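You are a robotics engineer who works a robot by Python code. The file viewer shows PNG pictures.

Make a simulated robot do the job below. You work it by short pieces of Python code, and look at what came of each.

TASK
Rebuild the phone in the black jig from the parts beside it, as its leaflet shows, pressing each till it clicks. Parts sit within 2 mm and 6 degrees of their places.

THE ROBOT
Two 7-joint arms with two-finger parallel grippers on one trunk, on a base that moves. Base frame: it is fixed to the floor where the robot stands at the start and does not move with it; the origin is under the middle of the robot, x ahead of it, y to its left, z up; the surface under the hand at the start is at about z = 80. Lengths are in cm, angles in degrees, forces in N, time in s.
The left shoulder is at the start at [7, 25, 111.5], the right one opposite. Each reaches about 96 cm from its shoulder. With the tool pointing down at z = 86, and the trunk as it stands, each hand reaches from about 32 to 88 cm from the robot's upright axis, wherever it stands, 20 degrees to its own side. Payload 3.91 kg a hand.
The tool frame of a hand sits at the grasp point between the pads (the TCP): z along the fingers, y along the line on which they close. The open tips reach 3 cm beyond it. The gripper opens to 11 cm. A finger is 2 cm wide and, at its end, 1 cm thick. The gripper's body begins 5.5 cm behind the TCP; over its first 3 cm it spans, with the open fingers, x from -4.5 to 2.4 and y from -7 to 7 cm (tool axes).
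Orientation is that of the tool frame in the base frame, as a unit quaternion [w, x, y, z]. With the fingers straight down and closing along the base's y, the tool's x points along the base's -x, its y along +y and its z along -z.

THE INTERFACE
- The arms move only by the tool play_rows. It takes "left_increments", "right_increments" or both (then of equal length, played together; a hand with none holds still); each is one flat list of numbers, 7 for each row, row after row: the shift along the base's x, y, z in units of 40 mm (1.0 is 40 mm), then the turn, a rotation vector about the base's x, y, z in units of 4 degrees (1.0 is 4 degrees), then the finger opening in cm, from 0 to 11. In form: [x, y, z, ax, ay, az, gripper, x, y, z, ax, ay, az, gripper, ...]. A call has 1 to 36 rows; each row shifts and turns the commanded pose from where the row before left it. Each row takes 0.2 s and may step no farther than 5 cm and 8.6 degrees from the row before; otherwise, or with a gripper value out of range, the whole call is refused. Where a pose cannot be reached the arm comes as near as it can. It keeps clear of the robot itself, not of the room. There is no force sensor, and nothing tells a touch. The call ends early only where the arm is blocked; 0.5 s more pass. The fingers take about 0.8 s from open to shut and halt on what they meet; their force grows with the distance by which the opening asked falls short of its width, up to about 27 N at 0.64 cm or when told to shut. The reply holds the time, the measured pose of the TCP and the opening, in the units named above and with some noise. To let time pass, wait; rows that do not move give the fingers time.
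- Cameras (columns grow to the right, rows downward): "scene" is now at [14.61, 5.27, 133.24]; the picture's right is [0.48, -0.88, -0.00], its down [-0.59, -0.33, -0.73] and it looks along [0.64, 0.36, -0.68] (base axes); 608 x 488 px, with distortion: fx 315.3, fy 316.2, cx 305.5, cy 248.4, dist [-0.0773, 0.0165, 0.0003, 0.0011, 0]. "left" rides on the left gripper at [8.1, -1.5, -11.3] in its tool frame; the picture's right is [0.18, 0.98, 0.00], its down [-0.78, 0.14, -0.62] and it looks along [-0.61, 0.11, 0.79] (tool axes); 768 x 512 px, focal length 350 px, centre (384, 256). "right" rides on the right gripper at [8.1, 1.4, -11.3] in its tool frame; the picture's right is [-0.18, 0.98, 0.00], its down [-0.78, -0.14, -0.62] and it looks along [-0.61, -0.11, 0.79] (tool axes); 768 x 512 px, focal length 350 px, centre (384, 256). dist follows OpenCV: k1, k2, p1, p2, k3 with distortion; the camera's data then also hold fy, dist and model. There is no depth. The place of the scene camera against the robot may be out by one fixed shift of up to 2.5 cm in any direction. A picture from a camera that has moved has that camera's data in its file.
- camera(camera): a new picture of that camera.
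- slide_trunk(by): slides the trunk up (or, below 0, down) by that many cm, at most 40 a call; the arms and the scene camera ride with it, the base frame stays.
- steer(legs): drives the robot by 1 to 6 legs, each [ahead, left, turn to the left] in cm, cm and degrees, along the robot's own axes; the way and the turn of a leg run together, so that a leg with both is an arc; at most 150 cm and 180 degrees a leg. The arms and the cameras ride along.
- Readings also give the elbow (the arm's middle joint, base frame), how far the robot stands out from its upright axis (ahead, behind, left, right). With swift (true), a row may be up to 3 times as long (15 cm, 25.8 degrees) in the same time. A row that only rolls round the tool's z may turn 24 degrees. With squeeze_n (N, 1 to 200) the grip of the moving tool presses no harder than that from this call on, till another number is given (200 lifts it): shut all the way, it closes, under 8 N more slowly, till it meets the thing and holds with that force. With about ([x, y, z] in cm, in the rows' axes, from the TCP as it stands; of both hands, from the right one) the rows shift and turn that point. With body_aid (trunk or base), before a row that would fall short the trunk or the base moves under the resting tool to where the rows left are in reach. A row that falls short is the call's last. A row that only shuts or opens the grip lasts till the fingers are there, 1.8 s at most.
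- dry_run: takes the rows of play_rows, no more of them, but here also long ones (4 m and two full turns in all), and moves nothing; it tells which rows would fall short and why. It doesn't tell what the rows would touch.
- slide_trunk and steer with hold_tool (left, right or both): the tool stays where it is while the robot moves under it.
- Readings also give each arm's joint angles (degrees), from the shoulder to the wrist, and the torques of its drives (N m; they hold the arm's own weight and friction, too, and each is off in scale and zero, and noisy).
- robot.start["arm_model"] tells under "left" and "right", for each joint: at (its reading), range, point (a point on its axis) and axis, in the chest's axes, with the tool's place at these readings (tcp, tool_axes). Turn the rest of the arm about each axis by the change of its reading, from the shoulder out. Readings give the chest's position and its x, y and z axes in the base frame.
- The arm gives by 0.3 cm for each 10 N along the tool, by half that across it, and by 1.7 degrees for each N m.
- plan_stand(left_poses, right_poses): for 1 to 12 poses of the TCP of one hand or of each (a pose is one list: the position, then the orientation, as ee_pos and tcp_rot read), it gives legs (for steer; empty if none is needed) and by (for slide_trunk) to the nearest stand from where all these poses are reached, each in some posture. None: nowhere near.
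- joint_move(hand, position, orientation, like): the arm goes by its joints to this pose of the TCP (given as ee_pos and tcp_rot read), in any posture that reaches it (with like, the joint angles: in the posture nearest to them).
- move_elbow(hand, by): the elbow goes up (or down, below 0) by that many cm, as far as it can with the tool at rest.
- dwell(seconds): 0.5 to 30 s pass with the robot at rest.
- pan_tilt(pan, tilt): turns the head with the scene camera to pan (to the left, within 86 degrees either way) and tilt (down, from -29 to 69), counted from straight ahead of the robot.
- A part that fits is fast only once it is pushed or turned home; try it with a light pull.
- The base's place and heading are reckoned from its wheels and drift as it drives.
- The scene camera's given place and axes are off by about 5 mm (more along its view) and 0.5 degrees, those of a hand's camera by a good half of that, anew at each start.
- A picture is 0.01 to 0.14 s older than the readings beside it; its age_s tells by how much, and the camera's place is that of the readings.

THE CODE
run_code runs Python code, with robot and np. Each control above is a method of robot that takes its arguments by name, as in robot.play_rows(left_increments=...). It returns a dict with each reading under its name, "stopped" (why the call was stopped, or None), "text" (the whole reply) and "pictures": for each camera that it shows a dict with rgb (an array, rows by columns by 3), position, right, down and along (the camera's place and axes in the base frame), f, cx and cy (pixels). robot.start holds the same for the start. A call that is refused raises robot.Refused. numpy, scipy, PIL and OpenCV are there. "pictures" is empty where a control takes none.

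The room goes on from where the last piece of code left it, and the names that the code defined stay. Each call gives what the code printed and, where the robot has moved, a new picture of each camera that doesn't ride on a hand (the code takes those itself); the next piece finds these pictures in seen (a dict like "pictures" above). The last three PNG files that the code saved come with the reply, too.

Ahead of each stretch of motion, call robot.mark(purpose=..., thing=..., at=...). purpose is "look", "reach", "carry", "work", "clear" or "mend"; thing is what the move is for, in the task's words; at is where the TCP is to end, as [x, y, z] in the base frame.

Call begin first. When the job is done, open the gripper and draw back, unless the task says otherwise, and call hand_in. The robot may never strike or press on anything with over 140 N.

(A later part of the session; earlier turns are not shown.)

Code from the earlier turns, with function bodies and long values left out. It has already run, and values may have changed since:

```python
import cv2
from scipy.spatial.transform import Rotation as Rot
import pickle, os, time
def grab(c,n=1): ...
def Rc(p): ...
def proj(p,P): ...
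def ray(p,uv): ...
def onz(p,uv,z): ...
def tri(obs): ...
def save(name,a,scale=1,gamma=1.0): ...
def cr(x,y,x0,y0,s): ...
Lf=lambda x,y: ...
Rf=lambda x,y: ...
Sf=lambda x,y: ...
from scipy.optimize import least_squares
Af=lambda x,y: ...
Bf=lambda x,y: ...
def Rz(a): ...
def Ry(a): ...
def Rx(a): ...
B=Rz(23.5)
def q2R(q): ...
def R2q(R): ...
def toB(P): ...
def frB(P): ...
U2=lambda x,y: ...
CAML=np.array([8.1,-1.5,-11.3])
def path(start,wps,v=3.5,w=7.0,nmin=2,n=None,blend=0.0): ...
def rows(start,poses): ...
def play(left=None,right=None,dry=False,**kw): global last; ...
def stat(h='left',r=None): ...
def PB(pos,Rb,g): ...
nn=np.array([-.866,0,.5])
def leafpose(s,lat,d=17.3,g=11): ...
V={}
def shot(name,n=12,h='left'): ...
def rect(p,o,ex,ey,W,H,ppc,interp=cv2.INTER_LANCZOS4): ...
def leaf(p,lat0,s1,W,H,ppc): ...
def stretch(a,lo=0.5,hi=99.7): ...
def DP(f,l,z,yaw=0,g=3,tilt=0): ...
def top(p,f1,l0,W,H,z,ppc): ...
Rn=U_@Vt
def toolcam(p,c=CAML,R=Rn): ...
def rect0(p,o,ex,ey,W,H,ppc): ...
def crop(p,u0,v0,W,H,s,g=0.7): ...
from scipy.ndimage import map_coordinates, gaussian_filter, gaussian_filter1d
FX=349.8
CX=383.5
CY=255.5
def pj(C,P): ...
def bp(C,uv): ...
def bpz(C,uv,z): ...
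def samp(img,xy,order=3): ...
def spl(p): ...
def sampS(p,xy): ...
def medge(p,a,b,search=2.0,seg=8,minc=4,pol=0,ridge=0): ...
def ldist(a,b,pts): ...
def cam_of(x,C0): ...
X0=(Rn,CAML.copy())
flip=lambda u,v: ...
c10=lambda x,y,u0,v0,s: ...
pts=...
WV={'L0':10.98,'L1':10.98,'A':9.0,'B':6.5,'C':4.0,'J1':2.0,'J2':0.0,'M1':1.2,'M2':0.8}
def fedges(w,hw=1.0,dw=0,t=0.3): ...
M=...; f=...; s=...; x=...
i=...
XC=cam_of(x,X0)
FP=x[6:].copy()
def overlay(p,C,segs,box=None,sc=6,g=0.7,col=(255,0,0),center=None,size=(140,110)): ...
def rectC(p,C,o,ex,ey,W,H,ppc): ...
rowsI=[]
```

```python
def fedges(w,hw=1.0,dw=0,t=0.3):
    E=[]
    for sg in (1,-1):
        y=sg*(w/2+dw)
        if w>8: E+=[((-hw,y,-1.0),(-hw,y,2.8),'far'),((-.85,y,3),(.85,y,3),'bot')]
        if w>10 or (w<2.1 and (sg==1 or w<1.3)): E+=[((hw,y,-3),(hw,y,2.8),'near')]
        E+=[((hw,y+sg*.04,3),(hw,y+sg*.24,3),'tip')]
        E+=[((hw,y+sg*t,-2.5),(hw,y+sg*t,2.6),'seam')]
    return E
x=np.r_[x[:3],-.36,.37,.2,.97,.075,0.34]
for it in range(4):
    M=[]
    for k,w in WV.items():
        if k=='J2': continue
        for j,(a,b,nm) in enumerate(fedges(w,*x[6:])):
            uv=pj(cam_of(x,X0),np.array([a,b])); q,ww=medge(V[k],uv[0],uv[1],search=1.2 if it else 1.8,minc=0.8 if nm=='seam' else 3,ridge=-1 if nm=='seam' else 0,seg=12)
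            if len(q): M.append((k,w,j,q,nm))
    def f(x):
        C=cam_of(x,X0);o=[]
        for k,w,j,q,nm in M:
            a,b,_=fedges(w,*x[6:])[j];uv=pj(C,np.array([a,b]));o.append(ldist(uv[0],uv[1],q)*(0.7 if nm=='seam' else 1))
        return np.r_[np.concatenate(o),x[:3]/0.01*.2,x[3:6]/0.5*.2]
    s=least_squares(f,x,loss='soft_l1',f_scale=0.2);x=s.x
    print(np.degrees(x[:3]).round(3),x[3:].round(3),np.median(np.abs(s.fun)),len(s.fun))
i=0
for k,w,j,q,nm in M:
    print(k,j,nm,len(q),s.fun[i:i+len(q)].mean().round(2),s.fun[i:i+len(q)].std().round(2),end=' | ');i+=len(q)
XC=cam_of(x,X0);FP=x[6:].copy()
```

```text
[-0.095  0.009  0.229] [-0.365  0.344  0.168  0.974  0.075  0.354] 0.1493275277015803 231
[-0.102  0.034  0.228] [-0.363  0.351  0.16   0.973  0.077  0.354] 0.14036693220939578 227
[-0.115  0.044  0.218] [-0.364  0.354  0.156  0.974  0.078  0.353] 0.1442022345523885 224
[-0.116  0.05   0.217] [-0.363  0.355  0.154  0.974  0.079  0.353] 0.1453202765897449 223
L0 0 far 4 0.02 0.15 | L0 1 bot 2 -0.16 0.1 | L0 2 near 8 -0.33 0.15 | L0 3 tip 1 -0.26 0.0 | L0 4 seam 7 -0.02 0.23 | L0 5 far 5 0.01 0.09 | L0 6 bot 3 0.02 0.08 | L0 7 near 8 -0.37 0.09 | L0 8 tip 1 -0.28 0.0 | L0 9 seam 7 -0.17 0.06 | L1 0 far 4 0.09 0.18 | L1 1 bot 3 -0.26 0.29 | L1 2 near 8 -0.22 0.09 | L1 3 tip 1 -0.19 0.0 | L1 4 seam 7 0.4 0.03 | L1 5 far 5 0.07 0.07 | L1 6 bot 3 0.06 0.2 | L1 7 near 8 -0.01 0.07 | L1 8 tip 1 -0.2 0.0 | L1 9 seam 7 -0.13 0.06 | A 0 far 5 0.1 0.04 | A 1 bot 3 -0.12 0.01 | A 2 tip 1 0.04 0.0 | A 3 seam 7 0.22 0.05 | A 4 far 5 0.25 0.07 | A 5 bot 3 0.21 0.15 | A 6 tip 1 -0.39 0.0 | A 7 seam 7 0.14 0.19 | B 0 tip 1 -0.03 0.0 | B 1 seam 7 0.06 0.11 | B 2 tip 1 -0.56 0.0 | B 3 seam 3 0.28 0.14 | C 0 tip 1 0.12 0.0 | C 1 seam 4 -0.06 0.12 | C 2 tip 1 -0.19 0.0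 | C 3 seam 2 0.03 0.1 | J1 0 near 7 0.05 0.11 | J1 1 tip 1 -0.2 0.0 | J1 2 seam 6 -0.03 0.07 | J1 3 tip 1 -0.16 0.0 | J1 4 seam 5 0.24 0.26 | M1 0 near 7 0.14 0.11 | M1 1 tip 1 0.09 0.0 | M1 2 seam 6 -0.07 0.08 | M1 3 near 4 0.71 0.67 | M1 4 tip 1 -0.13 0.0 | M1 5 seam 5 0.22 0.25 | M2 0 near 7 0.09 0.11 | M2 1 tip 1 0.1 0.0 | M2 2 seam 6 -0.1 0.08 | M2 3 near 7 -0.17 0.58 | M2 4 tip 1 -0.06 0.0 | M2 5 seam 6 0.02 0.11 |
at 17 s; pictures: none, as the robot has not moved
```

```python
from scipy.spatial import ConvexHull
CAMNOM=np.array([8.06,-1.48,-11.33])
def tool2cam(t,R): return (XC[0]@R.T, t+R@XC[1])
def cam2tool(C):
    R=C[0].T@XC[0]; return C[1]-R@XC[1],R
def prior_of(p):
    R1=B.T@Rc(p).T@Rn; t1=toB(p['position'])-R1@CAMNOM
    if 'read' in p:
        R2=B.T@q2R(p['read']['left_tcp_rot']); t2=toB(np.array(p['read']['left_ee_pos']))
        return (t1+t2)/2,Rot.from_matrix([R1,R2]).mean().as_matrix()
    return t1,R1
BODY=np.array([(44,0),(85,82),(115,100),(104,110),(132,152),(150,185),(400,220),(620,256),(650,258),(692,240),(722,195),(706,157),(767,85),(767,0)])
def gmask(w,extra=None):
    m=np.ones((512,768),np.uint8)
    cv2.fillPoly(m,[(np.array([767,511])-BODY).astype(np.int32)],0)
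    bx=[]
    for sg in(1,-1):
        bx.append([(x,sg*(w/2+y),z) for x in(-1.05,1.05) for y in(-.05,1.15) for z in(3.05,-5)])
        bx.append([(x,sg*(w/2+y),z) for x in(-1.2,1.2) for y in(-.05,1.7) for z in(.8,-5)])
        bx.append([(x,sg*(w/2+y),z) for x in(-1.3,1.3) for y in(-.05,2.1) for z in(-3.5,-6)])
    if extra is not None: bx.append(extra)
    for b in bx:
        uv=pj(XC,np.array(b,float)); cv2.fillConvexPoly(m,uv[ConvexHull(uv).vertices].astype(np.int32),0)
    m[:2]=0;m[-2:]=0;m[:,:2]=0;m[:,-2:]=0
    return cv2.distanceTransform(m,cv2.DIST_C,3)
KF={};LM=[]
def addKF(name,w,extra=None,sig=(0.08,0.15)):
    p=V[name]; t,R=prior_of(p)
    p['prior']=(t,R);p['C']=tool2cam(t,R);p['dt']=gmask(w,extra);p['sig']=sig;p['w']=w;p['name']=name
    p['g']=cv2.GaussianBlur((255*(np.clip(p['rgb'],0,255)/255)**0.8).astype(np.float32),(0,0),0.7)
    p['idx']=len(KF);KF[name]=p;return p
HP=7
_g=np.stack(np.meshgrid(np.arange(-HP,HP+1),np.arange(-HP,HP+1)),-1).astype(float)
_w=np.exp(-(_g**2).sum(-1)/(2*4.5**2))
def template(l,p,X=None):
    X=l['X'] if X is None else X
    Xc=p['C'][0]@(X-p['C'][1])
    if Xc[2]<3: return None
    c=pj(p['C'],X)
    if not(9<c[0]<758 and 9<c[1]<502) or p['dt'][int(c[1]),int(c[0])]<HP+2: return None
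    r=KF[l['ref']]; d=bp(p['C'],c+np.array([[0,0],[1,0],[0,1]]))
    P=p['C'][1]+d*(((X-p['C'][1])@l['n'])/(d@l['n']))[:,None]
    q=pj(r['C'],P);A=(q[1:]-q[0]);sv=np.linalg.svd(A)[1]
    if sv[0]>1.9 or sv[1]<0.45: return None
    return c,samp(r['g'],l['uv']+_g@A)
def norm(a):
    a=a-(a*_w[...,None]).sum((0,1))/_w.sum(); return a/np.sqrt((a*a*_w[...,None]).sum()+1e-6)
def match(l,p,rad=3,X=None,thr=0.9,fine=True):
    tp=template(l,p,X)
    if tp is None: return None
    c,T=tp; ci=np.round(c).astype(int)
    x0,y0=max(ci[0]-HP-rad,0),max(ci[1]-HP-rad,0)
    S=p['g'][y0:ci[1]+HP+rad+1,x0:ci[0]+HP+rad+1]
    m=cv2.matchTemplate(S,T,cv2.TM_CCOEFF_NORMED); j=np.unravel_index(np.argmax(m),m.shape)
    u=np.array([x0+HP+j[1],y0+HP+j[0]],float)
    if not fine: return u,m[j]
    if m[j]<thr-0.2: return None
    Tn=norm(T); gy,gx=np.gradient(Tn,axis=(0,1)); J=np.stack([gx,gy],-1); H=np.einsum('ijca,ijcb,ij->ab',J,J,_w)
    for it in range(6):
        In=norm(samp(p['g'],u+_g)); du=-np.linalg.solve(H+1e-6*np.eye(2),np.einsum('ijca,ijc,ij->a',J,In-Tn,_w)); u=u+np.clip(du,-.7,.7)
        if np.abs(du).max()<0.01: break
    ncc=(In*Tn*_w[...,None]).sum()
    if ncc<thr or np.abs(u-c).max()>rad+1 or p['dt'][int(u[1]),int(u[0])]<HP+1: return None
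    cov=np.linalg.inv(H)*(2*(1-ncc))*0.08+np.eye(2)*0.1**2
    return u,np.linalg.cholesky(np.linalg.inv(cov)).T,ncc
def detect(p,maxn=260):
    g=p['g'].mean(2); e=cv2.cornerMinEigenVal(g,7,3); m=(p['dt']>HP+4).astype(np.uint8)
    for l in LM:
        if p['name'] in l['obs']: cv2.circle(m,tuple(l['obs'][p['name']][0].astype(int).tolist()),6,0,-1)
    e=e*m; mx=cv2.dilate(e,np.ones((9,9))); ys,xs=np.nonzero((e==mx)&(e>1.0)); o=np.argsort(-e[ys,xs])[:maxn]
    return np.c_[xs[o],ys[o]].astype(float)
LEAF0=np.array([87.,0,80])
def newLMs(name,others,rad=2,thr=0.9,zs=np.arange(80.2,83.3,0.2),maxn=260):
    p=KF[name];n0=0
    for uv in detect(p,maxn):
        d=bp(p['C'],uv)[0];c=p['C'][1]
        tl=(LEAF0-c)@nn/(d@nn) if d@nn<0 else -1;Pl=c+tl*d
        if tl>0 and Pl[2]>81 and -31<Pl[1]<11 and Pl[2]<107:
            n=nn;cands=[c+d*((LEAF0+nn*h-c)@nn/(d@nn)) for h in(-.6,-.3,0,.3,.6)]
        elif d[2]<-0.2:
            n=np.array([0,0,1.]);cands=[c+d*(z-c[2])/d[2] for z in zs]
            if not(57<cands[0][0]<87 and -40<cands[0][1]<32): continue
        else: continue
        l=dict(ref=name,uv=uv,n=n,obs={name:(uv,np.eye(2)/0.1,1)},alive=True)
        sc=[]
        for X in cands:
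            s_=0
            for o in others:
                m=match(l,KF[o],rad,X,fine=False)
                if m is not None: s_+=max(m[1]-0.75,0)*(1-0.03*np.linalg.norm(m[0]-pj(KF[o]['C'],X)))
            sc.append(s_)
        if max(sc)<0.05: continue
        l['X']=cands[int(np.argmax(sc))];l['X0']=l['X'].copy()
        for o in others:
            m=match(l,KF[o],rad,thr=thr)
            if m is not None: l['obs'][o]=m
        if len(l['obs'])>1: LM.append(l);n0+=1
    return n0
def skew(v): return np.array([[0,-v[2],v[1]],[v[2],0,-v[0]],[-v[1],v[0],0]])
def skews(v):
    S=np.zeros((len(v),3,3));S[:,0,1]=-v[:,2];S[:,0,2]=v[:,1];S[:,1,0]=v[:,2];S[:,1,2]=-v[:,0];S[:,2,0]=-v[:,1];S[:,2,1]=v[:,0];return S
import scipy.sparse as sp, scipy.sparse.linalg as spla
def BA(free=None,iters=6,verbose=True,fixLM=False):
    names=list(KF);free=names if free is None else free;fi={n:i for i,n in enumerate(free)}
    L=[l for l in LM if len(l['obs'])>1 and any(n in fi for n in l['obs'])]
    O=[(j,n,o[0],o[1]) for j,l in enumerate(L) for n,o in l['obs'].items()]
    lj=np.array([o[0] for o in O]);cj=np.array([fi.get(o[1],-1) for o in O]);U=np.array([o[2] for o in O]);Wm=np.array([o[3] for o in O]);ci=np.array([KF[o[1]]['idx'] for o in O])
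    nc=len(free);nl=len(L);X=np.array([l['X'] for l in L])
    for it in range(iters+1):
        Rs=np.array([KF[n]['C'][0] for n in names])[ci];cs=np.array([KF[n]['C'][1] for n in names])[ci]
        D=X[lj]-cs;Y=np.einsum('nij,nj->ni',Rs,D);e=np.c_[FX*Y[:,0]/Y[:,2]+CX,FX*Y[:,1]/Y[:,2]+CY]-U
        r=np.einsum('nij,nj->ni',Wm,e);rn=np.linalg.norm(r,axis=1)
        if it==iters: break
        w=1/np.sqrt(1+(rn/(1.5 if it>1 else 5))**2)
        Jp=np.zeros((len(O),2,3));Jp[:,0,0]=Jp[:,1,1]=FX/Y[:,2];Jp[:,0,2]=-FX*Y[:,0]/Y[:,2]**2;Jp[:,1,2]=-FX*Y[:,1]/Y[:,2]**2
        JX=Wm@Jp@Rs*w[:,None,None];JC=np.concatenate([JX@skews(D),-JX],2);r=r*w[:,None]
        m=cj>=0;rr=np.arange(len(O))[:,None,None]*2+np.arange(2)[None,:,None]
        A=sp.csr_matrix((JC[m].ravel(),(np.broadcast_to(rr[m],JC[m].shape).ravel(),np.broadcast_to(cj[m][:,None,None]*6+np.arange(6),JC[m].shape).ravel())),shape=(2*len(O),6*nc))
        Bm=sp.csr_matrix((JX.ravel(),(np.broadcast_to(rr,JX.shape).ravel(),np.broadcast_to(lj[:,None,None]*3+np.arange(3),JX.shape).ravel())),shape=(2*len(O),3*nl))
        Hc=(A.T@A).toarray();gc=A.T@r.ravel()
        for n,i in fi.items():
            p=KF[n];t,R=cam2tool(p['C']);st,sr=p['sig'][0],np.radians(p['sig'][1])
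            Jr=np.zeros((6,6));Jr[:3,:3]=np.eye(3)/sr;Jr[3:,:3]=-skew(t-p['C'][1])/st;Jr[3:,3:]=np.eye(3)/st
            rp=np.r_[Rot.from_matrix(R@p['prior'][1].T).as_rotvec()/sr,(t-p['prior'][0])/st]
            Hc[6*i:6*i+6,6*i:6*i+6]+=Jr.T@Jr;gc[6*i:6*i+6]+=Jr.T@rp
        Hl=np.zeros((nl,3,3));np.add.at(Hl,lj,JX.transpose(0,2,1)@JX);Hl+=np.eye(3)*(1e9 if fixLM else 0.5)
        gl=Bm.T@r.ravel()+(0 if fixLM else 0.5*(X-np.array([l['X0'] for l in L])).ravel())
        Hi=sp.bsr_matrix((np.linalg.inv(Hl),np.arange(nl),np.arange(nl+1)),shape=(3*nl,3*nl)).tocsr();E=A.T@Bm
        Sx=Hc-(E@Hi@E.T).toarray();dc=-np.linalg.solve(Sx,gc-E@(Hi@gl));dl=-(Hi@(gl+E.T@dc))
        X=X+dl.reshape(-1,3)
        for n,i in fi.items():
            p=KF[n];p['C']=(p['C'][0]@Rot.from_rotvec(dc[6*i:6*i+3]).as_matrix().T,p['C'][1]+dc[6*i+3:6*i+6])
    for l,x_ in zip(L,X): l['X']=x_
    for (j,n,_,_),a in zip(O,rn): L[j].setdefault('res',{})[n]=a
    if verbose:
        for n in (free if len(free)<12 else free[-4:]):
            m=cj==fi[n];t,R=cam2tool(KF[n]['C'])
            print(n,m.sum(),'med px %.2f'%np.median(np.linalg.norm(e[m],axis=1)),'chi %.2f'%np.median(rn[m]),'tool',t.round(3),'-prior',(t-KF[n]['prior'][0]).round(2),np.degrees(Rot.from_matrix(R@KF[n]['prior'][1].T).as_rotvec()).round(2))
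def prune(th=4):
    for l in LM:
        for n,a in list(l.get('res',{}).items()):
            if a>th and n!=l['ref'] and n in l['obs']: del l['obs'][n]
        l['res']={}
    LM[:]=[l for l in LM if len(l['obs'])>1]
t0=time.time()
for k in ['J1','J2','M1','M2','L1','A','B','C']: addKF(k,WV[k],sig=(0.3,0.3) if k=='L1' else (0.08,0.15))
for k in KF: print(k,newLMs(k,[o for o in KF if o!=k],rad=4),end=';')
print(time.time()-t0);BA()
```

```text
J1 88;J2 96;M1 137;M2 58;L1 0;A 54;B 143;C 57;75.60878682136536
J1 184 med px 0.04 chi 0.29 tool [ 77.246 -21.782  88.22 ] -prior [-0.03 -0.   -0.05] [-0.08  0.12  0.01]
J2 256 med px 0.11 chi 0.40 tool [ 69.657 -14.546  87.589] -prior [ 0.   -0.03 -0.01] [-0.01 -0.01 -0.02]
M1 284 med px 0.05 chi 0.33 tool [74.815 -4.775 87.251] -prior [0.04 0.03 0.02] [-0.01 -0.01 -0.07]
M2 135 med px 0.08 chi 0.49 tool [69.695  4.778 85.976] -prior [-0.   -0.06 -0.02] [0.01 0.   0.02]
numpy/_core/fromnumeric.py:3860: RuntimeWarning: Mean of empty slice.
  return _methods._mean(a, axis=axis, dtype=dtype,
numpy/_core/_methods.py:144: RuntimeWarning: invalid value encountered in scalar divide
  ret = ret.dtype.type(ret / rcount)
L1 0 med px nan chi nan tool [ 58.052  24.956 111.451] -prior [0. 0. 0.] [-0. -0. -0.]
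A 70 med px 0.01 chi 0.10 tool [ 94.955 -15.448 106.006] -prior [0.06 0.06 0.13] [0.07 0.05 0.12]
B 249 med px 0.02 chi 0.18 tool [ 89.389 -10.526  98.808] -prior [ 0.03 -0.04  0.03] [ 0.05  0.05 -0.08]
C 184 med px 0.03 chi 0.19 tool [86.767 -4.339 91.374] -prior [-0.04  0.05 -0.12] [ 0.1  -0.07 -0.04]
at 17 s; pictures: none, as the robot has not moved
```

```python
del KF['L1']
for i,k in enumerate(KF): KF[k]['idx']=i
def rematch(names,rad=2,thr=0.9,force=False):
    for n in names:
        for l in LM:
            if l['alive'] and n!=l['ref'] and (force or n not in l['obs']):
                m=match(l,KF[n],rad,thr=thr)
                if m is not None: l['obs'][n]=m
prune(3);BA(verbose=False);rematch(list(KF),force=True);BA(verbose=False);prune(3);BA()
def tv(p,f0,f1,l0,l1,z,ppc,g=0.7,grid=0.5,segs=(),lab=True,st=(0.5,99.7)):
    """top view, far side up, left side left. l0<l1"""
    if isinstance(p,str): p=KF[p]
    a=rectC(p,p['C'],[f1,l1,z],[0,-1,0],[-1,0,0],l1-l0,f1-f0,ppc)
    im=np.ascontiguousarray((255*(np.clip(stretch(a,*st),0,255)/255)**g).astype(np.uint8))
    if grid:
        for f_ in np.arange(np.ceil(f0/grid)*grid,f1,grid):
            for l_ in np.arange(np.ceil(l0/grid)*grid,l1,grid):
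                x_,y_=int(round((l1-l_)*ppc)),int(round((f1-f_)*ppc)); im[max(y_-1,0):y_+2,max(x_-1,0):x_+2]=(255,0,255)
            if lab: cv2.putText(im,'%.1f'%f_,(0,int((f1-f_)*ppc)+4),0,0.42,(0,255,0),1,cv2.LINE_AA)
        if lab:
            for l_ in np.arange(np.ceil(l0/grid)*grid,l1,grid): cv2.putText(im,'%.1f'%l_,(int((l1-l_)*ppc)-18,12),0,0.42,(0,255,0),1,cv2.LINE_AA)
    for sg in segs:
        P=np.array([sg[0],sg[1]],float);c=p['C'][1];Q=c+(P-c)*((z-c[2])/(P[:,2]-c[2]))[:,None]
        uv=np.c_[(l1-Q[:,1])*ppc,(f1-Q[:,0])*ppc]
        cv2.line(im,tuple((uv[0]*16).astype(int).tolist()),tuple((uv[1]*16).astype(int).tolist()),sg[2] if len(sg)>2 and isinstance(sg[2],tuple) else (255,0,0),1,cv2.LINE_AA,4)
    return im
XL=np.array([l['X'] for l in LM]);m=(XL[:,0]<78)&(XL[:,0]>62)&(XL[:,1]<-12.5)&(XL[:,1]>-19.5)
print(np.sort(XL[m,2]).round(2))
for k in KF: print(k,KF[k]['C'][1].round(2))
```

```text
J1 131 med px 0.03 chi 0.28 tool [ 77.245 -21.793  88.221] -prior [-0.03 -0.01 -0.05] [-0.06  0.11  0.02]
J2 211 med px 0.09 chi 0.36 tool [ 69.656 -14.543  87.59 ] -prior [ 0.   -0.03 -0.01] [-0.02  0.   -0.03]
M1 217 med px 0.03 chi 0.26 tool [74.817 -4.775 87.25 ] -prior [0.05 0.03 0.02] [-0.   -0.   -0.06]
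M2 107 med px 0.07 chi 0.37 tool [69.698  4.776 85.971] -prior [ 0.   -0.06 -0.03] [ 0.   -0.    0.01]
A 67 med px 0.01 chi 0.12 tool [ 94.956 -15.445 106.004] -prior [0.06 0.07 0.13] [0.09 0.01 0.11]
B 237 med px 0.02 chi 0.16 tool [ 89.385 -10.522  98.808] -prior [ 0.03 -0.04  0.03] [ 0.04  0.06 -0.07]
C 178 med px 0.03 chi 0.17 tool [86.764 -4.342 91.382] -prior [-0.04  0.04 -0.11] [ 0.1  -0.05 -0.04]
[81.31 81.89 81.91 81.91 81.91 81.92 81.92 81.92 81.92 81.92 81.92 81.92
 81.93 81.95 81.96 81.98 81.99 81.99 81.99 81.99 81.99 81.99 82.   82.03
 82.04 82.04 82.04 82.04 82.04 82.05 82.05 82.05 82.05 82.06 82.06 82.06
 82.06 82.16 82.38 82.39 82.39 82.39]
J1 [ 69.46 -22.93  99.33]
J2 [ 61.92 -15.64  98.74]
M1 [67.12 -5.92 98.42]
M2 [61.99  3.62 97.14]
A [ 81.39 -15.21 104.82]
B [ 75.83 -10.25  97.61]
C [73.2  -4.07 90.17]
at 17 s; pictures: none, as the robot has not moved
```

```python
ZF=81.92
save('a.png',np.hstack([tv(k,68.5,74.5,-13.6,-11.4,ZF,230,g=0.55) for k in ['J1','J2','M1']]))
save('b.png',np.hstack([tv(k,68.5,74.5,-20.4,-18.2,ZF,230,g=0.55) for k in ['J1','J2','M1']]))
save('c.png',np.hstack([tv(k,67,72.5,2.6,5.0,81.7,230,g=0.7) for k in ['J2','M1','M2']]))
```

```text
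at 17 s; pictures: a.png, b.png, c.png
```

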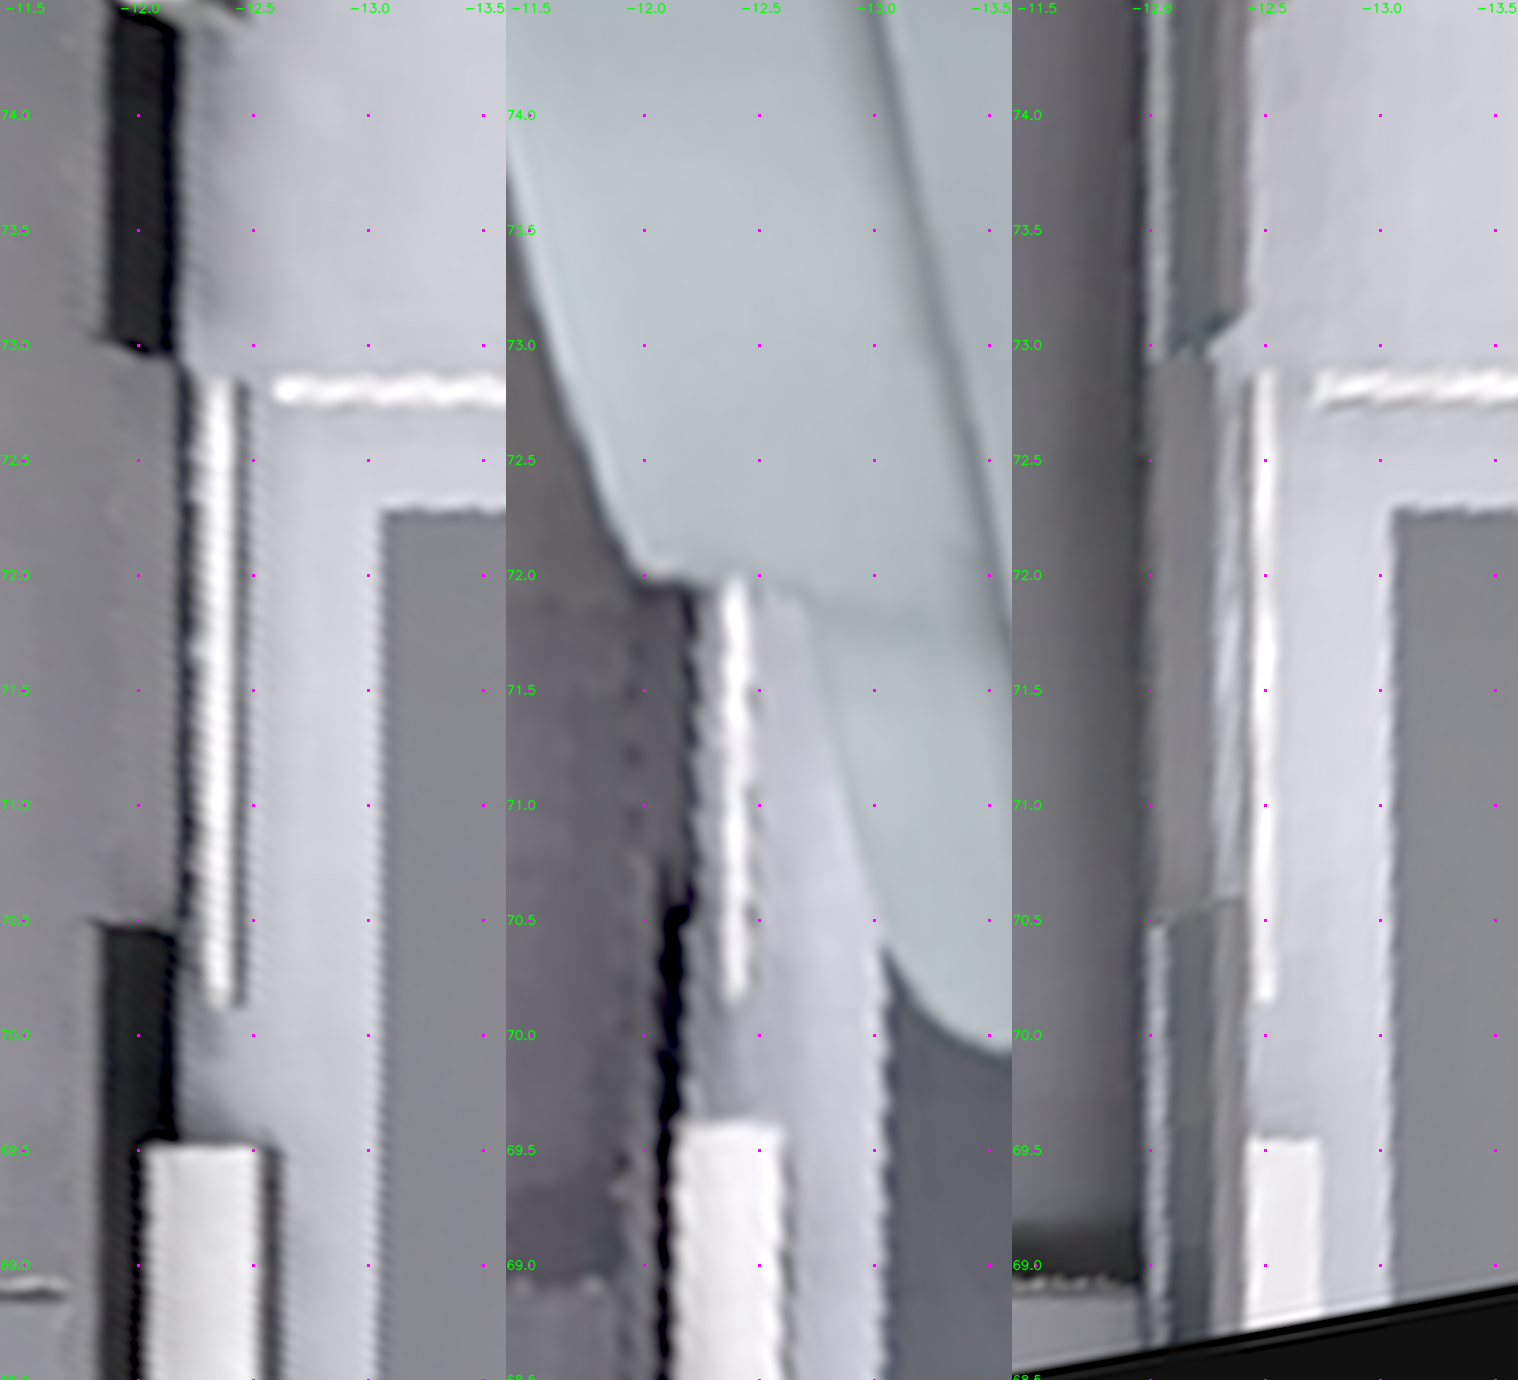

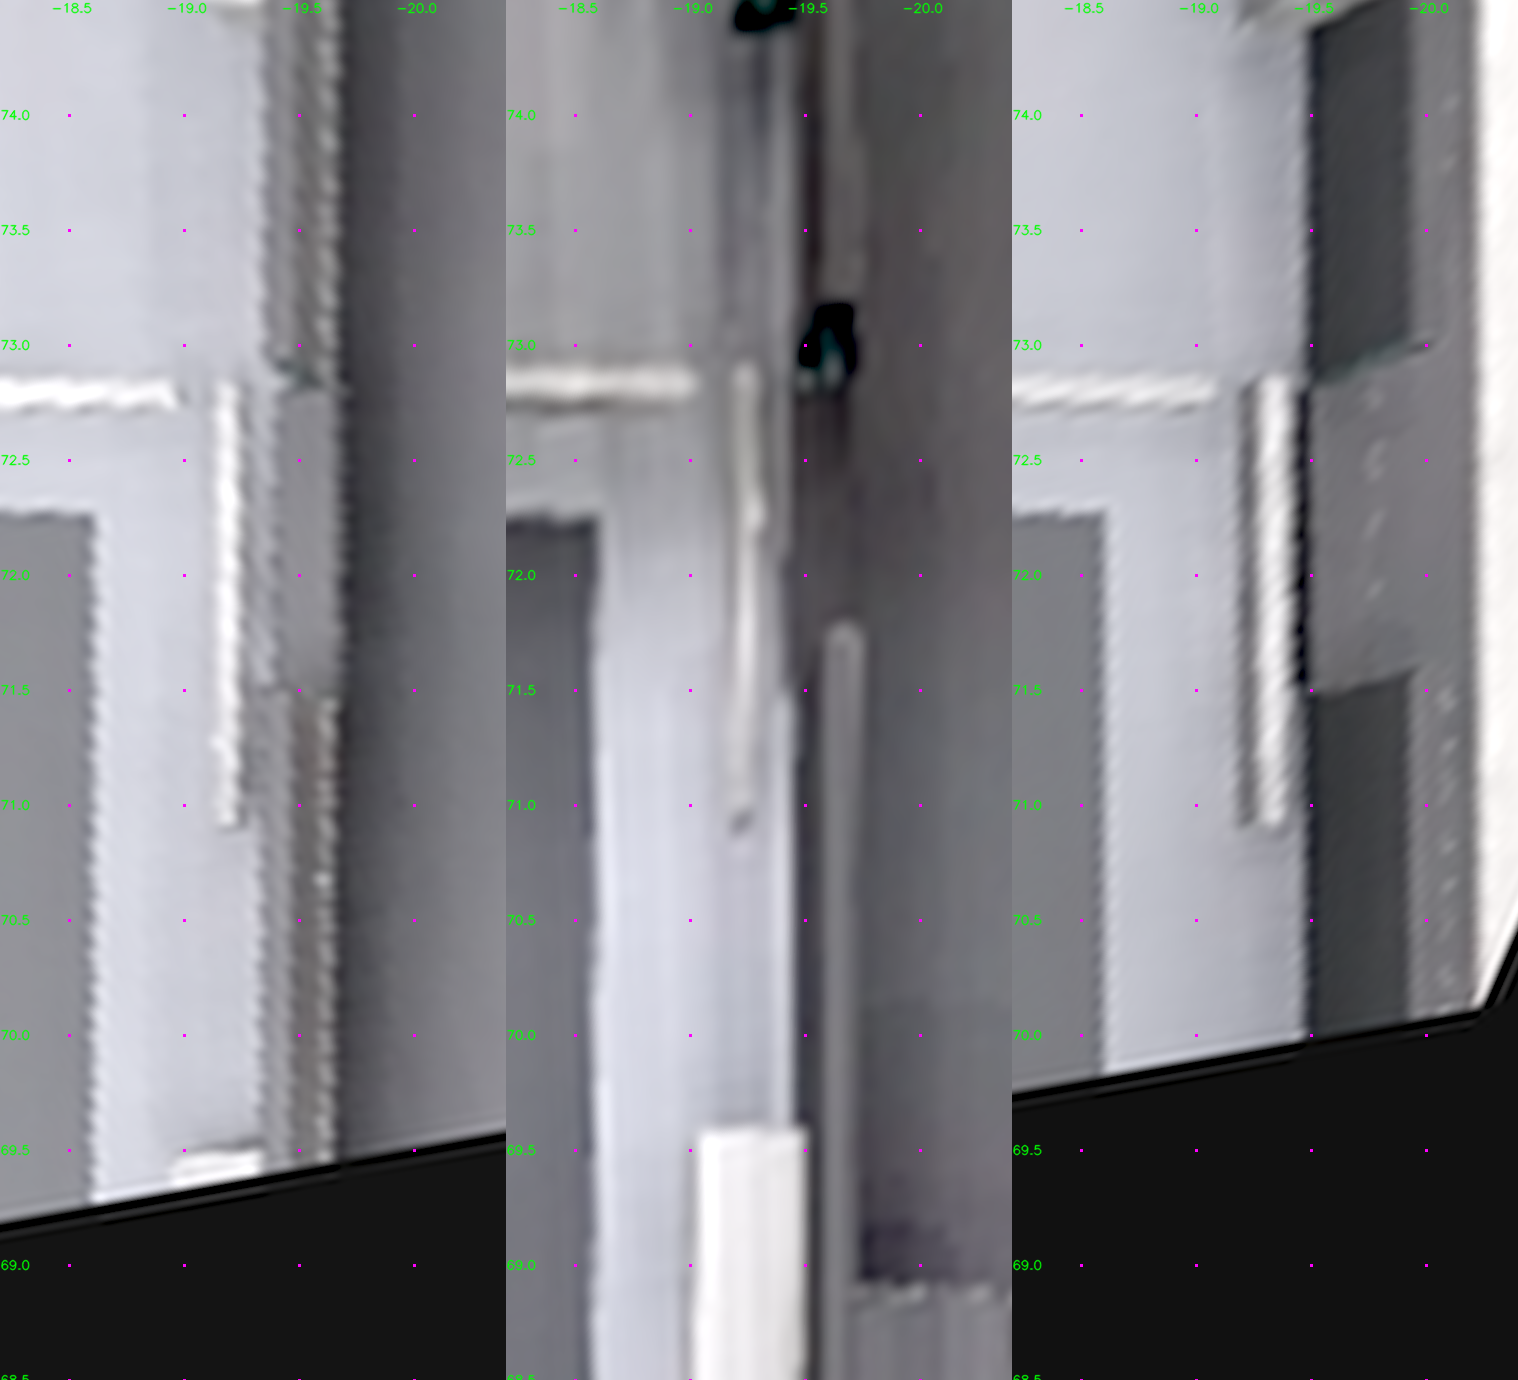

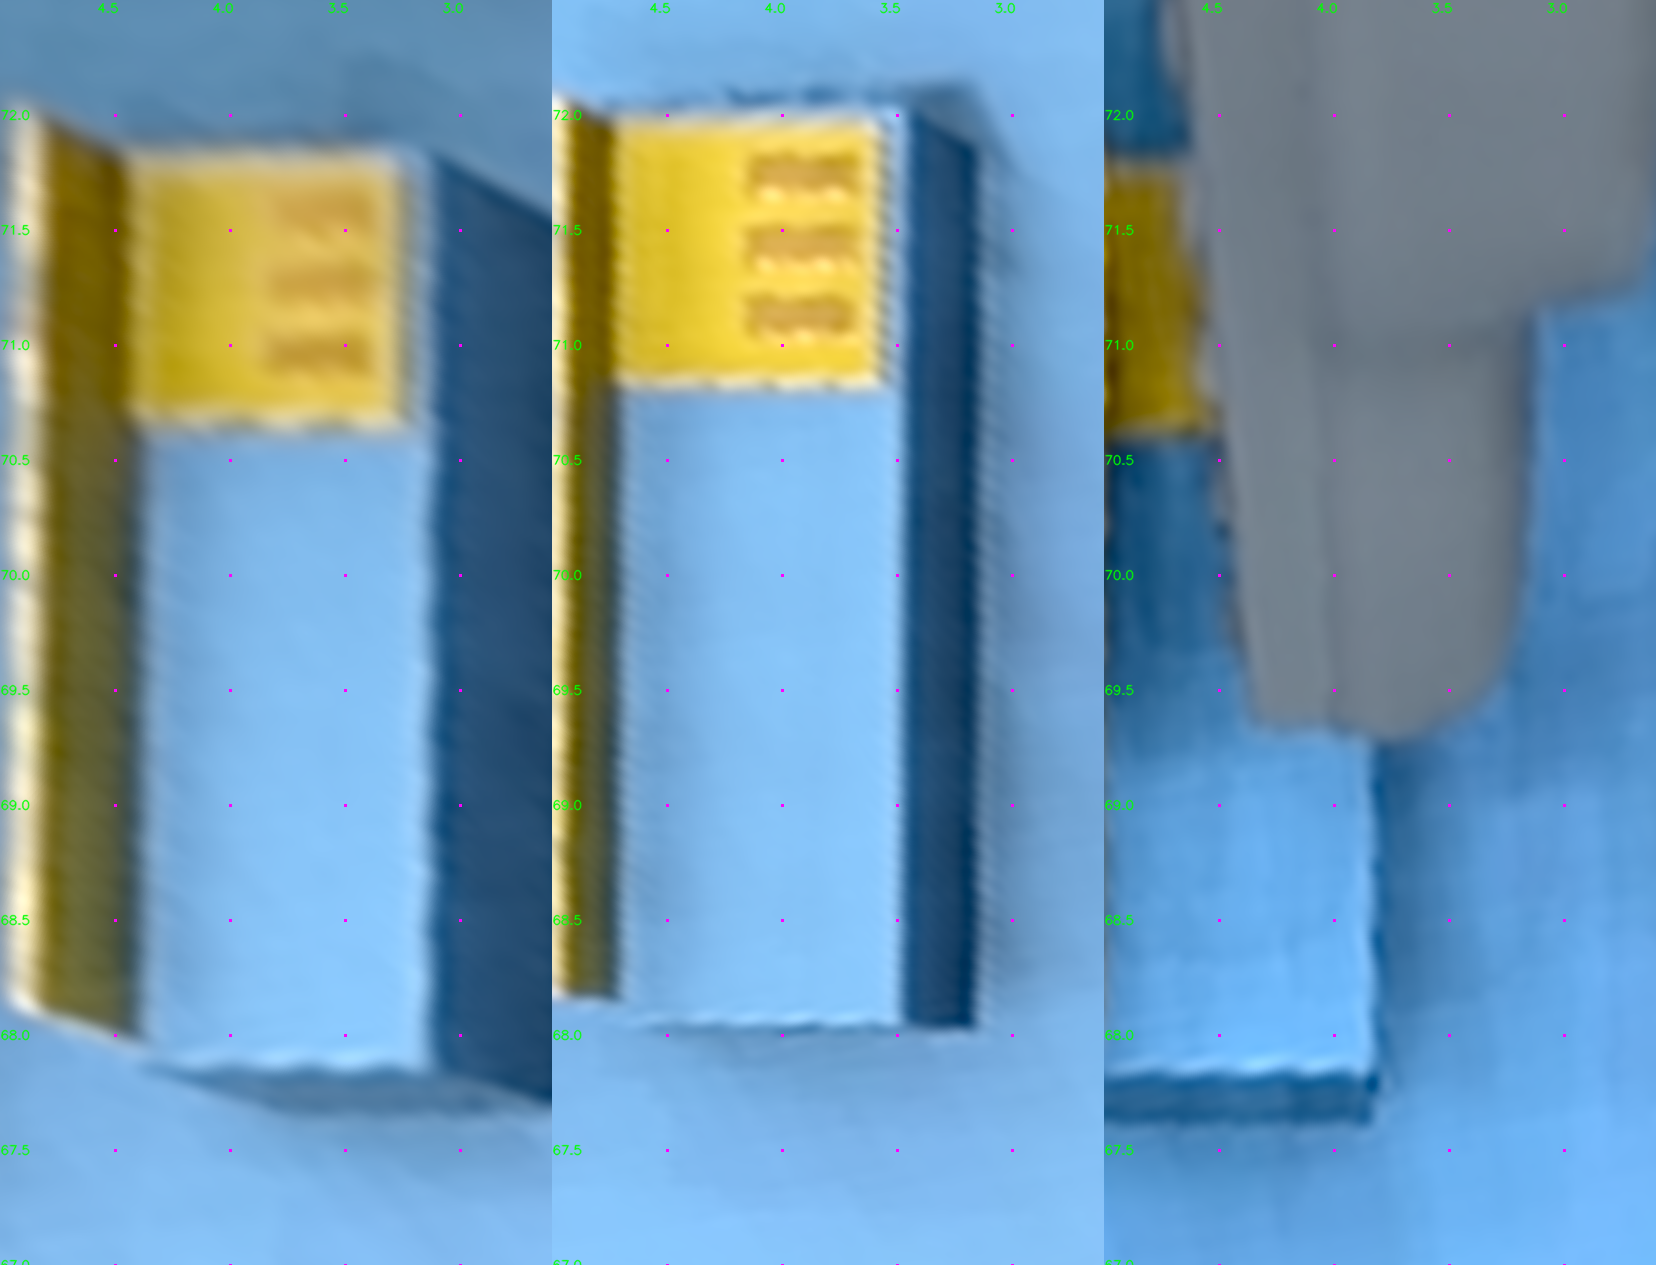

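```python
from scipy.special import erf
p=KF['J1'];a,b=pj(p['C'],np.array([[69.5,-13.06,ZF],[72,-13.06,ZF]]))
q,_=medge(p,a,b);t=(q[-1]-q[0]);t/=np.linalg.norm(t);n=np.array([-t[1],t[0]])
yy,xx=np.mgrid[0:512,0:768];P_=np.stack([xx,yy],-1)-q[0];dd=P_@n;uu=P_@t
m=(np.abs(dd)<5)&(uu>0)&(uu<np.linalg.norm(q[-1]-q[0]));dv=dd[m];iv=p['rgb'][m].mean(1)
def esf(x): return x[0]+x[1]*((1+x[5])*erf((dv-x[2])/x[3]/2**.5)-x[5]*erf((dv-x[2])/x[4]/2**.5))-iv
s=least_squares(esf,[80,20,0,.6,1.3,.5]);print(s.x,s.fun.std())
PSF=(abs(s.x[3]),abs(s.x[4]),s.x[5])
def boxverts(b):
    # b: dict c=(f,l), d=(df,dl), z=(z0,z1), yaw, optional R,t (general pose), n (prism sides)
    if 'V' in b: return b['V']
    if b.get('n'):
        a=np.arange(b['n'])*2*np.pi/b['n'];xy=np.c_[np.cos(a)*b['d'][0]/2,np.sin(a)*b['d'][1]/2]
    else: xy=np.array([[1,1],[-1,1],[-1,-1],[1,-1]])*np.array(b['d'])/2
    xy=xy+b['c'];Vv=np.r_[np.c_[xy,np.full(len(xy),b['z'][1])],np.c_[xy,np.full(len(xy),b['z'][0])]]
    if 'T' in b: Vv=Vv@b['T'][1].T+b['T'][0]
    return Vv
def bx(f0,f1,l0,l1,z0,z1,T=None,**k):
    b=dict(c=((f0+f1)/2,(l0+l1)/2),d=(abs(f1-f0),abs(l1-l0)),z=(z0,z1),**k)
    if T is not None: b['T']=T
    return b
def pose(f,l,z,yaw=0,rx=0,ry=0): return (np.array([f,l,z],float),Rz(yaw)@Ry(ry)@Rx(rx))
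def faces(b):
    Vv=boxverts(b);n=len(Vv)//2
    return [Vv[:n]]+[Vv[[i,i+n,(i+1)%n+n,(i+1)%n]] for i in range(n)]+[Vv[n:][::-1]]
def wire(bs,C=None,col=(255,0,0)):
    o=[]
    for b in bs:
        for F_ in faces(b):
            nrm=np.cross(F_[1]-F_[0],F_[2]-F_[1])
            if C is None or nrm@(C[1]-F_[0])>0: o+=[(F_[i],F_[(i+1)%len(F_)],b.get('col',col)) for i in range(len(F_))]
    return o
SS=5
def render_ids(C,bs,roi):
    u0,v0,W,H=roi;ids=np.zeros((H*SS,W*SS),np.int16);zb=np.zeros((H*SS,W*SS),np.float32)
    xs=((np.arange(W*SS)+.5)/SS-.5+u0-CX)/FX;ys=((np.arange(H*SS)+.5)/SS-.5+v0-CY)/FX
    for i,b in enumerate(bs):
        Fs=faces(b)
        for j,F_ in enumerate(Fs):
            Y=(F_-C[1])@C[0].T;nrm=np.cross(Y[1]-Y[0],Y[2]-Y[1]);d=nrm@Y[0]
            if d>=-1e-9: continue
            xy=Y[:,:2]/Y[:,2:];i0,i1=np.searchsorted(xs,[xy[:,0].min(),xy[:,0].max()]);j0,j1=np.searchsorted(ys,[xy[:,1].min(),xy[:,1].max()])
            if i1<=i0 or j1<=j0: continue
            X_=xs[None,i0:i1];Y_=ys[j0:j1,None];iz=((nrm[0]*X_+nrm[1]*Y_+nrm[2])/d).astype(np.float32);m=iz>zb[j0:j1,i0:i1]
            for k in range(len(xy)):
                a,c=xy[k],xy[(k+1)%len(xy)];m&=((c[0]-a[0])*(Y_-a[1])-(c[1]-a[1])*(X_-a[0]))<=0
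            g=b.get('g',i);jj=j if not b.get('n') else (0 if j==0 else 1+(j-1)*4//b['n'])
            zb[j0:j1,i0:i1][m]=iz[m];ids[j0:j1,i0:i1][m]=1+g*8+min(jj,7)
    return ids
def blurPSF(a):
    s1=np.sqrt(max(PSF[0]**2-1/12,0.05)+0.2);s2=np.sqrt(PSF[1]**2+0.2)
    return (1+PSF[2])*cv2.GaussianBlur(a,(0,0),s1)-PSF[2]*cv2.GaussianBlur(a,(0,0),s2)
def fitboxes(model,x0,views,free=None,roi_of=None,margin=4,iters=8,prior=None,step=None,show=None,sc=6,verbose=True,maskf=None):
    """model(x,view)->boxes. The ROI is the hull of roi_of(x) (default: all boxes) grown by margin px."""
    x=dict(x0);free=list(x) if free is None else free;prior=prior or {};step=step or {};D=[]
    for v in views:
        p=KF[v];bs=roi_of(x,v) if roi_of else model(x,v);uv=pj(p['C'],np.concatenate([boxverts(b) for b in bs]))
        u0,v0=np.maximum(np.floor(uv.min(0)-margin-4).astype(int),0);u1,v1=np.minimum(np.ceil(uv.max(0)+margin+5).astype(int),[768,512])
        if u1-u0<8 or v1-v0<8: continue
        m=np.zeros((v1-v0,u1-u0),np.uint8)
        for b in bs:
            uv=pj(p['C'],boxverts(b));cv2.fillConvexPoly(m,np.round(cv2.convexHull(uv.astype(np.float32))[:,0]-[u0,v0]).astype(np.int32),1)
        m=(cv2.distanceTransform(1-m,cv2.DIST_L2,3)<=margin)&((maskf(p) if maskf else p['dt'])[v0:v1,u0:u1]>0.5)
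        if m.sum()<30: continue
        img=cv2.GaussianBlur(p['rgb'].astype(np.float32),(0,0),0.45)[v0:v1,u0:u1]
        D.append(dict(v=v,p=p,roi=(u0,v0,u1-u0,v1-v0),m=m,I=img[m],img=img))
    def synth(d,xx,fit=False):
        ids=render_ids(d['p']['C'],model(xx,d['v']),d['roi']);W,H=d['roi'][2:]
        if fit:
            us=np.unique(ids);yy,xx_=np.mgrid[0:H,0:W];gx=(xx_/W-.5)[d['m']];gy=(yy/H-.5)[d['m']]
            A=np.stack([blurPSF(cv2.resize((ids==u).astype(np.float32),(W,H),interpolation=cv2.INTER_AREA))[d['m']] for u in us],1)
            w=d.get('w',np.ones(len(A)))[:,None];A3=np.c_[A,A*gx[:,None],A*gy[:,None]];k=len(us)
            reg=np.diag(np.r_[np.full(k,0.02),np.full(2*k,0.5)]);mu=np.r_[np.tile(np.median(d['I'],0),(k,1)),np.zeros((2*k,3))]
            c=np.linalg.solve((A3*w).T@A3+reg,(A3*w).T@d['I']+reg@mu);c[:k]=np.clip(c[:k],0,255)
            d['lut']=np.tile(np.median(d['I'],0),(1024,1)).astype(np.float32);d['lut'][us]=c[:k];d['A']=A3;d['reg']=reg;d['off']=A3[:,k:]@c[k:]
        im=blurPSF(cv2.resize(d['lut'][ids],(W,H),interpolation=cv2.INTER_AREA));return im[d['m']]+d['off']
    for it in range(iters+1):
        Hs=np.zeros((len(free),)*2);g=np.zeros(len(free));rms=[]
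        for d in D:
            r=synth(d,x,True)-d['I'];rn=np.sqrt((r**2).mean(1));sg=max(np.median(rn)*1.5,2.0);d['w']=1/(1+(rn/(2.5*sg))**2);d['r']=r;rms.append(round(float(np.sqrt((r**2).mean())),1))
            if it==iters: continue
            J=[]
            for k in free:
                h=step.get(k,0.5 if k.startswith(('yaw','rx','ry')) else 0.02)*(1.7 if it<2 else 1);a=dict(x);b=dict(x);a[k]+=h;b[k]-=h
                J.append((synth(d,a)-synth(d,b))/(2*h))
            J=np.stack(J,-1);w=d['w'];A=d['A'];Jf=J.reshape(len(A),-1)
            J=(Jf-0.9*A@np.linalg.solve((A*w[:,None]).T@A+d['reg'],(A*w[:,None]).T@Jf)).reshape(J.shape)
            Hs+=np.einsum('nca,ncb,n->ab',J,J,w)/sg**2/12;g+=np.einsum('nca,nc,n->a',J,r,w)/sg**2/12
        if it==iters: break
        lim=np.array([1.5 if k.startswith(('yaw','rx','ry')) else 0.05 for k in free])
        for i,k in enumerate(free):
            s_=prior.get(k,lim[i]*4);Hs[i,i]+=1/s_**2;g[i]+=(x[k]-x0[k])/s_**2
        dx=np.clip(-np.linalg.solve(Hs+np.diag(0.05*np.diag(Hs)),g),-lim,lim);sd=np.sqrt(np.diag(np.linalg.inv(Hs)))
        for k,a in zip(free,dx): x[k]+=a
    if verbose and iters: print('rms',dict(zip([d['v'] for d in D],rms)),' '.join('%s=%.3f(%.3f)'%(k,x[k],s_) for k,s_ in zip(free,sd)))
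    if show:
        ims=[]
        for d in D:
            a=d['img'].copy();a2=a*0;a2[d['m']]=d['I']+d['r'];lo,hi=np.percentile(a,[0.5,99.5]);u0,v0,W,H=d['roi']
            f_=lambda z:np.ascontiguousarray((255*(np.clip(cv2.resize((z-lo)/(hi-lo),None,fx=sc,fy=sc,interpolation=cv2.INTER_CUBIC),0,1))**0.7).astype(np.uint8))
            A1,A2=f_(a),f_(a2)
            for sg in wire(model(x,d['v']),d['p']['C']):
                uv=(pj(d['p']['C'],np.array(sg[:2]))-[u0,v0]+.5)*sc-.5;cv2.line(A1,tuple((uv[0]*16).astype(int).tolist()),tuple((uv[1]*16).astype(int).tolist()),sg[2],1,cv2.LINE_AA,4)
            ims.append(np.vstack([A1[::-1,::-1],A2[::-1,::-1]]))
        save(show,hcat(ims))
    return {k:float(v) for k,v in x.items()}
def hcat(ims,maxw=1900):
    Hh=max(i.shape[0] for i in ims);a=np.hstack([np.pad(i,((0,Hh-i.shape[0]),(0,4),(0,0))) for i in ims]).astype(np.float32)
    s_=min(1,maxw/a.shape[1],1600/a.shape[0])
    return cv2.resize(a,None,fx=s_,fy=s_,interpolation=cv2.INTER_AREA) if s_<1 else a
def flexboxes(x,T,sg):
    # origin: strip centre line, near end, underside. sg=-1: pad to the right (yellow); +1: pad to the left
    return [bx(0,x['L'],-x['t']/2,x['t']/2,0,x['h'],T),bx(x['L']-x['pl'],x['L'],sg*x['t']/2,sg*x['pw'],0,x['pt'],T)]+[bx(x['L']-x['pl']/2+i*x['cs']-.08,x['L']-x['pl']/2+i*x['cs']+.08,sg*(x['pw']-.1),sg*(x['pw']-.55),0,x['pt']+.005,T,g=3) for i in(-1,0,1)]
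def mY(x,v):
    T=pose(x['f'],x['l'],x['z'],x['yaw'])
    return flexboxes(x,T,-1)+[bx(x['pf0'],x['pf1'],x['pl0'],x['pl1'],x['zm'],x['z'],pose(x['f'],x['l'],0,x['yaw']),g=5)]
t0=time.time()
xY=fitboxes(mY,dict(f=68.12,l=5.03,z=81.15,yaw=0,L=3.9,t=0.1,h=0.32,pl=1.15,pw=1.2,pt=0.04,cs=0.3,pf0=-.1,pf1=3.95,pl0=-1.25,pl1=.1,zm=80.65),['J2','M1','M2'],iters=14,show='a.png',sc=5)
print(time.time()-t0)
```

```text
[ 60.42394102 -20.192188     0.09486085   0.4373831    1.99919527
   0.39235467] 2.177451187036099
rms {'J2': 6.6, 'M1': 7.6, 'M2': 7.2} f=68.193(0.006) l=5.135(0.003) z=81.090(0.003) yaw=-0.276(0.041) L=3.935(0.007) t=0.103(0.003) h=0.408(0.003) pl=1.176(0.008) pw=1.247(0.006) pt=0.075(0.004) cs=0.320(0.015) pf0=-0.112(0.007) pf1=4.019(0.009) pl0=-1.305(0.003) pl1=-0.028(0.020) zm=80.435(0.006)
25.029287338256836
at 17 s; pictures: a.png
```

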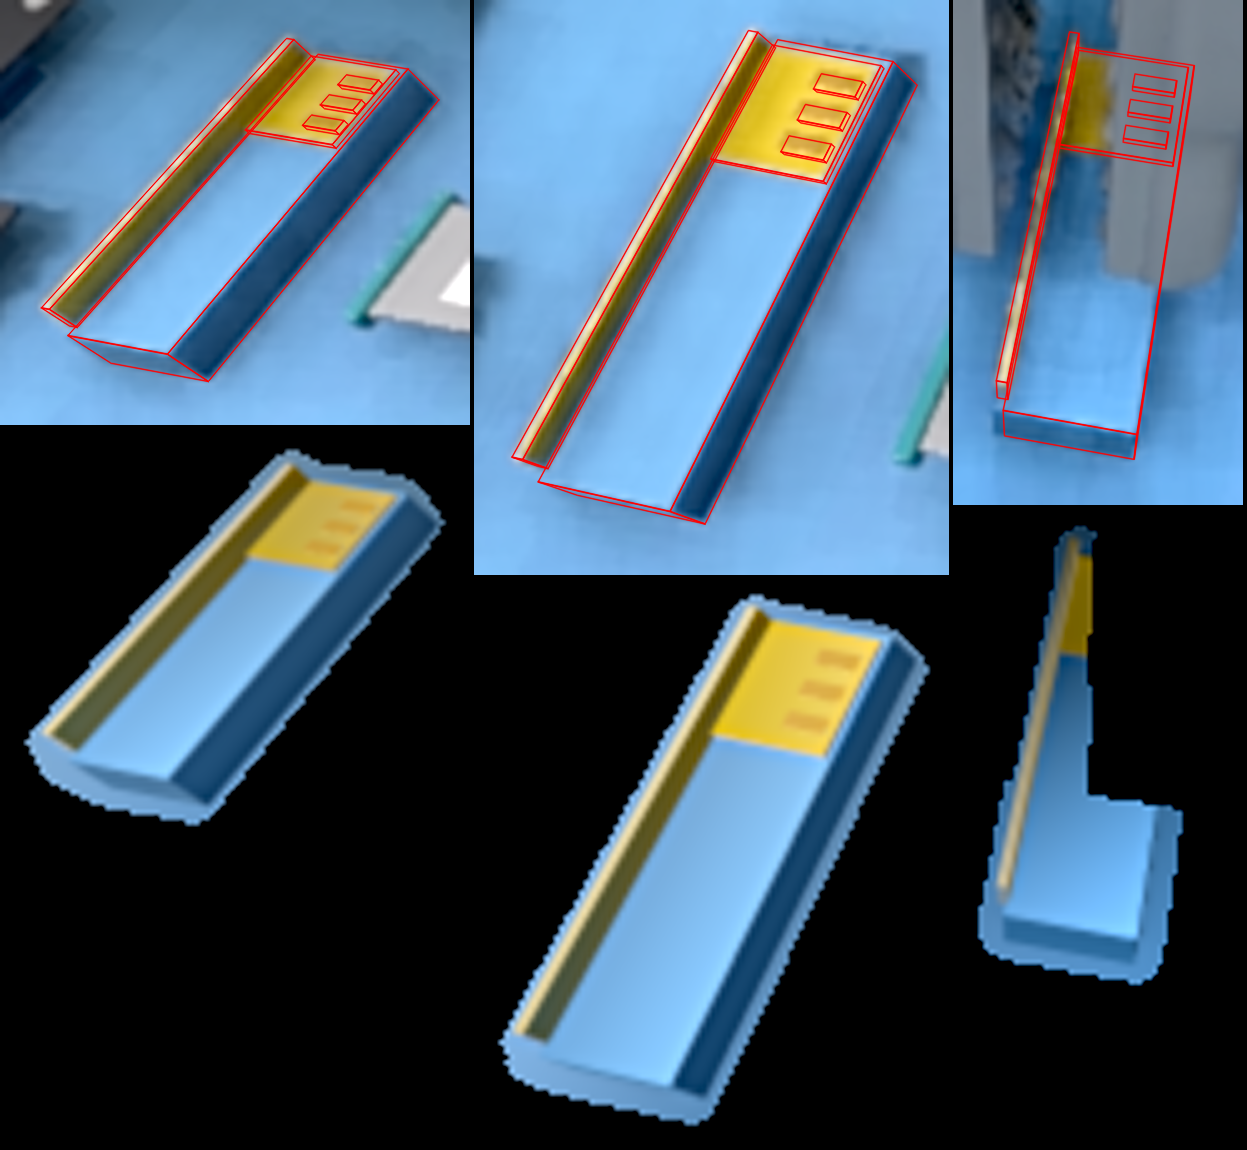

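```python
def mSlot(sg):
    def m(x,v):
        T=pose(71.5,-15.83,x['z'],x['yaw']);s=sg
        return [bx(-4,4.5,-x['wi'],x['wi'],-.1,0,T),
          bx(x['n1'],4.5,s*x['wi'],s*(x['wi']+x['wt']),-.3,x['wh'],T,g=1),bx(-4,x['n0'],s*x['wi'],s*(x['wi']+x['wt']),-.3,x['wh'],T,g=1),
          bx(x['n0'],x['n1'],s*x['si'],s*x['so'],-.3,x['sh'],T),
          bx(x['r0'],x['r1'],s*x['ri'],s*x['ro'],0,x['rh'],T),
          bx(x['c0'],x['c1'],s*0,s*x['cl'],0,x['ch'],T),
          bx(-4,x['d1'],-x['dw'],x['dw'],0,0.004,T),
          bx(-4,x['b1'],s*x['bi'],s*x['wi'],0,x['bh'],T),
          bx(x['p0'],x['p1'],s*x['pi'],s*x['wi'],0,x['ph'],T)]
    return m
x0=dict(z=81.915,yaw=-0.1,wi=3.635,wt=0.13,wh=0.56,n0=-1.03,n1=1.43,si=3.59,so=3.86,sh=0.1,r0=-1.4,r1=1.33,ri=3.33,ro=3.45,rh=0.15,c0=1.22,c1=1.34,cl=3.17,ch=0.12,d1=0.77,dw=2.78,b1=-2.0,bi=3.2,bh=0.3,p0=2.9,p1=3.5,pi=3.33,ph=0.47)
def roiS(sg): return lambda x,v:[bx(69.2,75.2,-15.83+sg*2.5,-15.83+sg*3.95,81.9,82.45)]
xSL=fitboxes(mSlot(1),x0,['J1','J2','M1','M2'],roi_of=roiS(1),margin=1,iters=10,show='a.png',sc=5)
x0.update(n0=0.0,n1=1.33,r0=-0.6)
xSR=fitboxes(mSlot(-1),x0,['J1','J2','M1'],roi_of=roiS(-1),margin=1,iters=10,show='b.png',sc=5)
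```

```text
rms {'J1': 6.7, 'J2': 4.2, 'M1': 4.5, 'M2': 7.9} z=81.914(0.001) yaw=-0.154(0.012) wi=3.630(0.001) wt=0.123(0.002) wh=0.572(0.002) n0=-1.034(0.003) n1=1.425(0.003) si=3.583(0.001) so=3.862(0.003) sh=0.118(0.003) r0=-1.389(0.006) r1=1.326(0.007) ri=3.352(0.001) ro=3.437(0.001) rh=0.136(0.002) c0=1.223(0.003) c1=1.322(0.003) cl=3.178(0.004) ch=0.118(0.006) d1=0.786(0.002) dw=2.780(0.001) b1=-2.002(0.002) bi=3.178(0.001) bh=0.224(0.002) p0=2.872(0.002) p1=3.440(0.002) pi=3.333(0.002) ph=0.463(0.002)
rms {'J1': 4.5, 'J2': 5.0, 'M1': 13.4} z=81.923(0.001) yaw=-0.203(0.014) wi=3.620(0.001) wt=0.135(0.002) wh=0.564(0.002) n0=-0.021(0.004) n1=1.322(0.004) si=3.566(0.001) so=3.855(0.002) sh=0.139(0.005) r0=-0.584(0.004) r1=1.317(0.005) ri=3.339(0.001) ro=3.451(0.001) rh=0.129(0.002) c0=1.225(0.003) c1=1.328(0.003) cl=3.141(0.005) ch=0.099(0.006) d1=0.786(0.002) dw=2.775(0.001) b1=-2.012(0.005) bi=3.240(0.004) bh=0.218(0.009) p0=2.873(0.002) p1=3.433(0.002) pi=3.323(0.002) ph=0.458(0.002)
at 17 s; pictures: a.png, b.png
```

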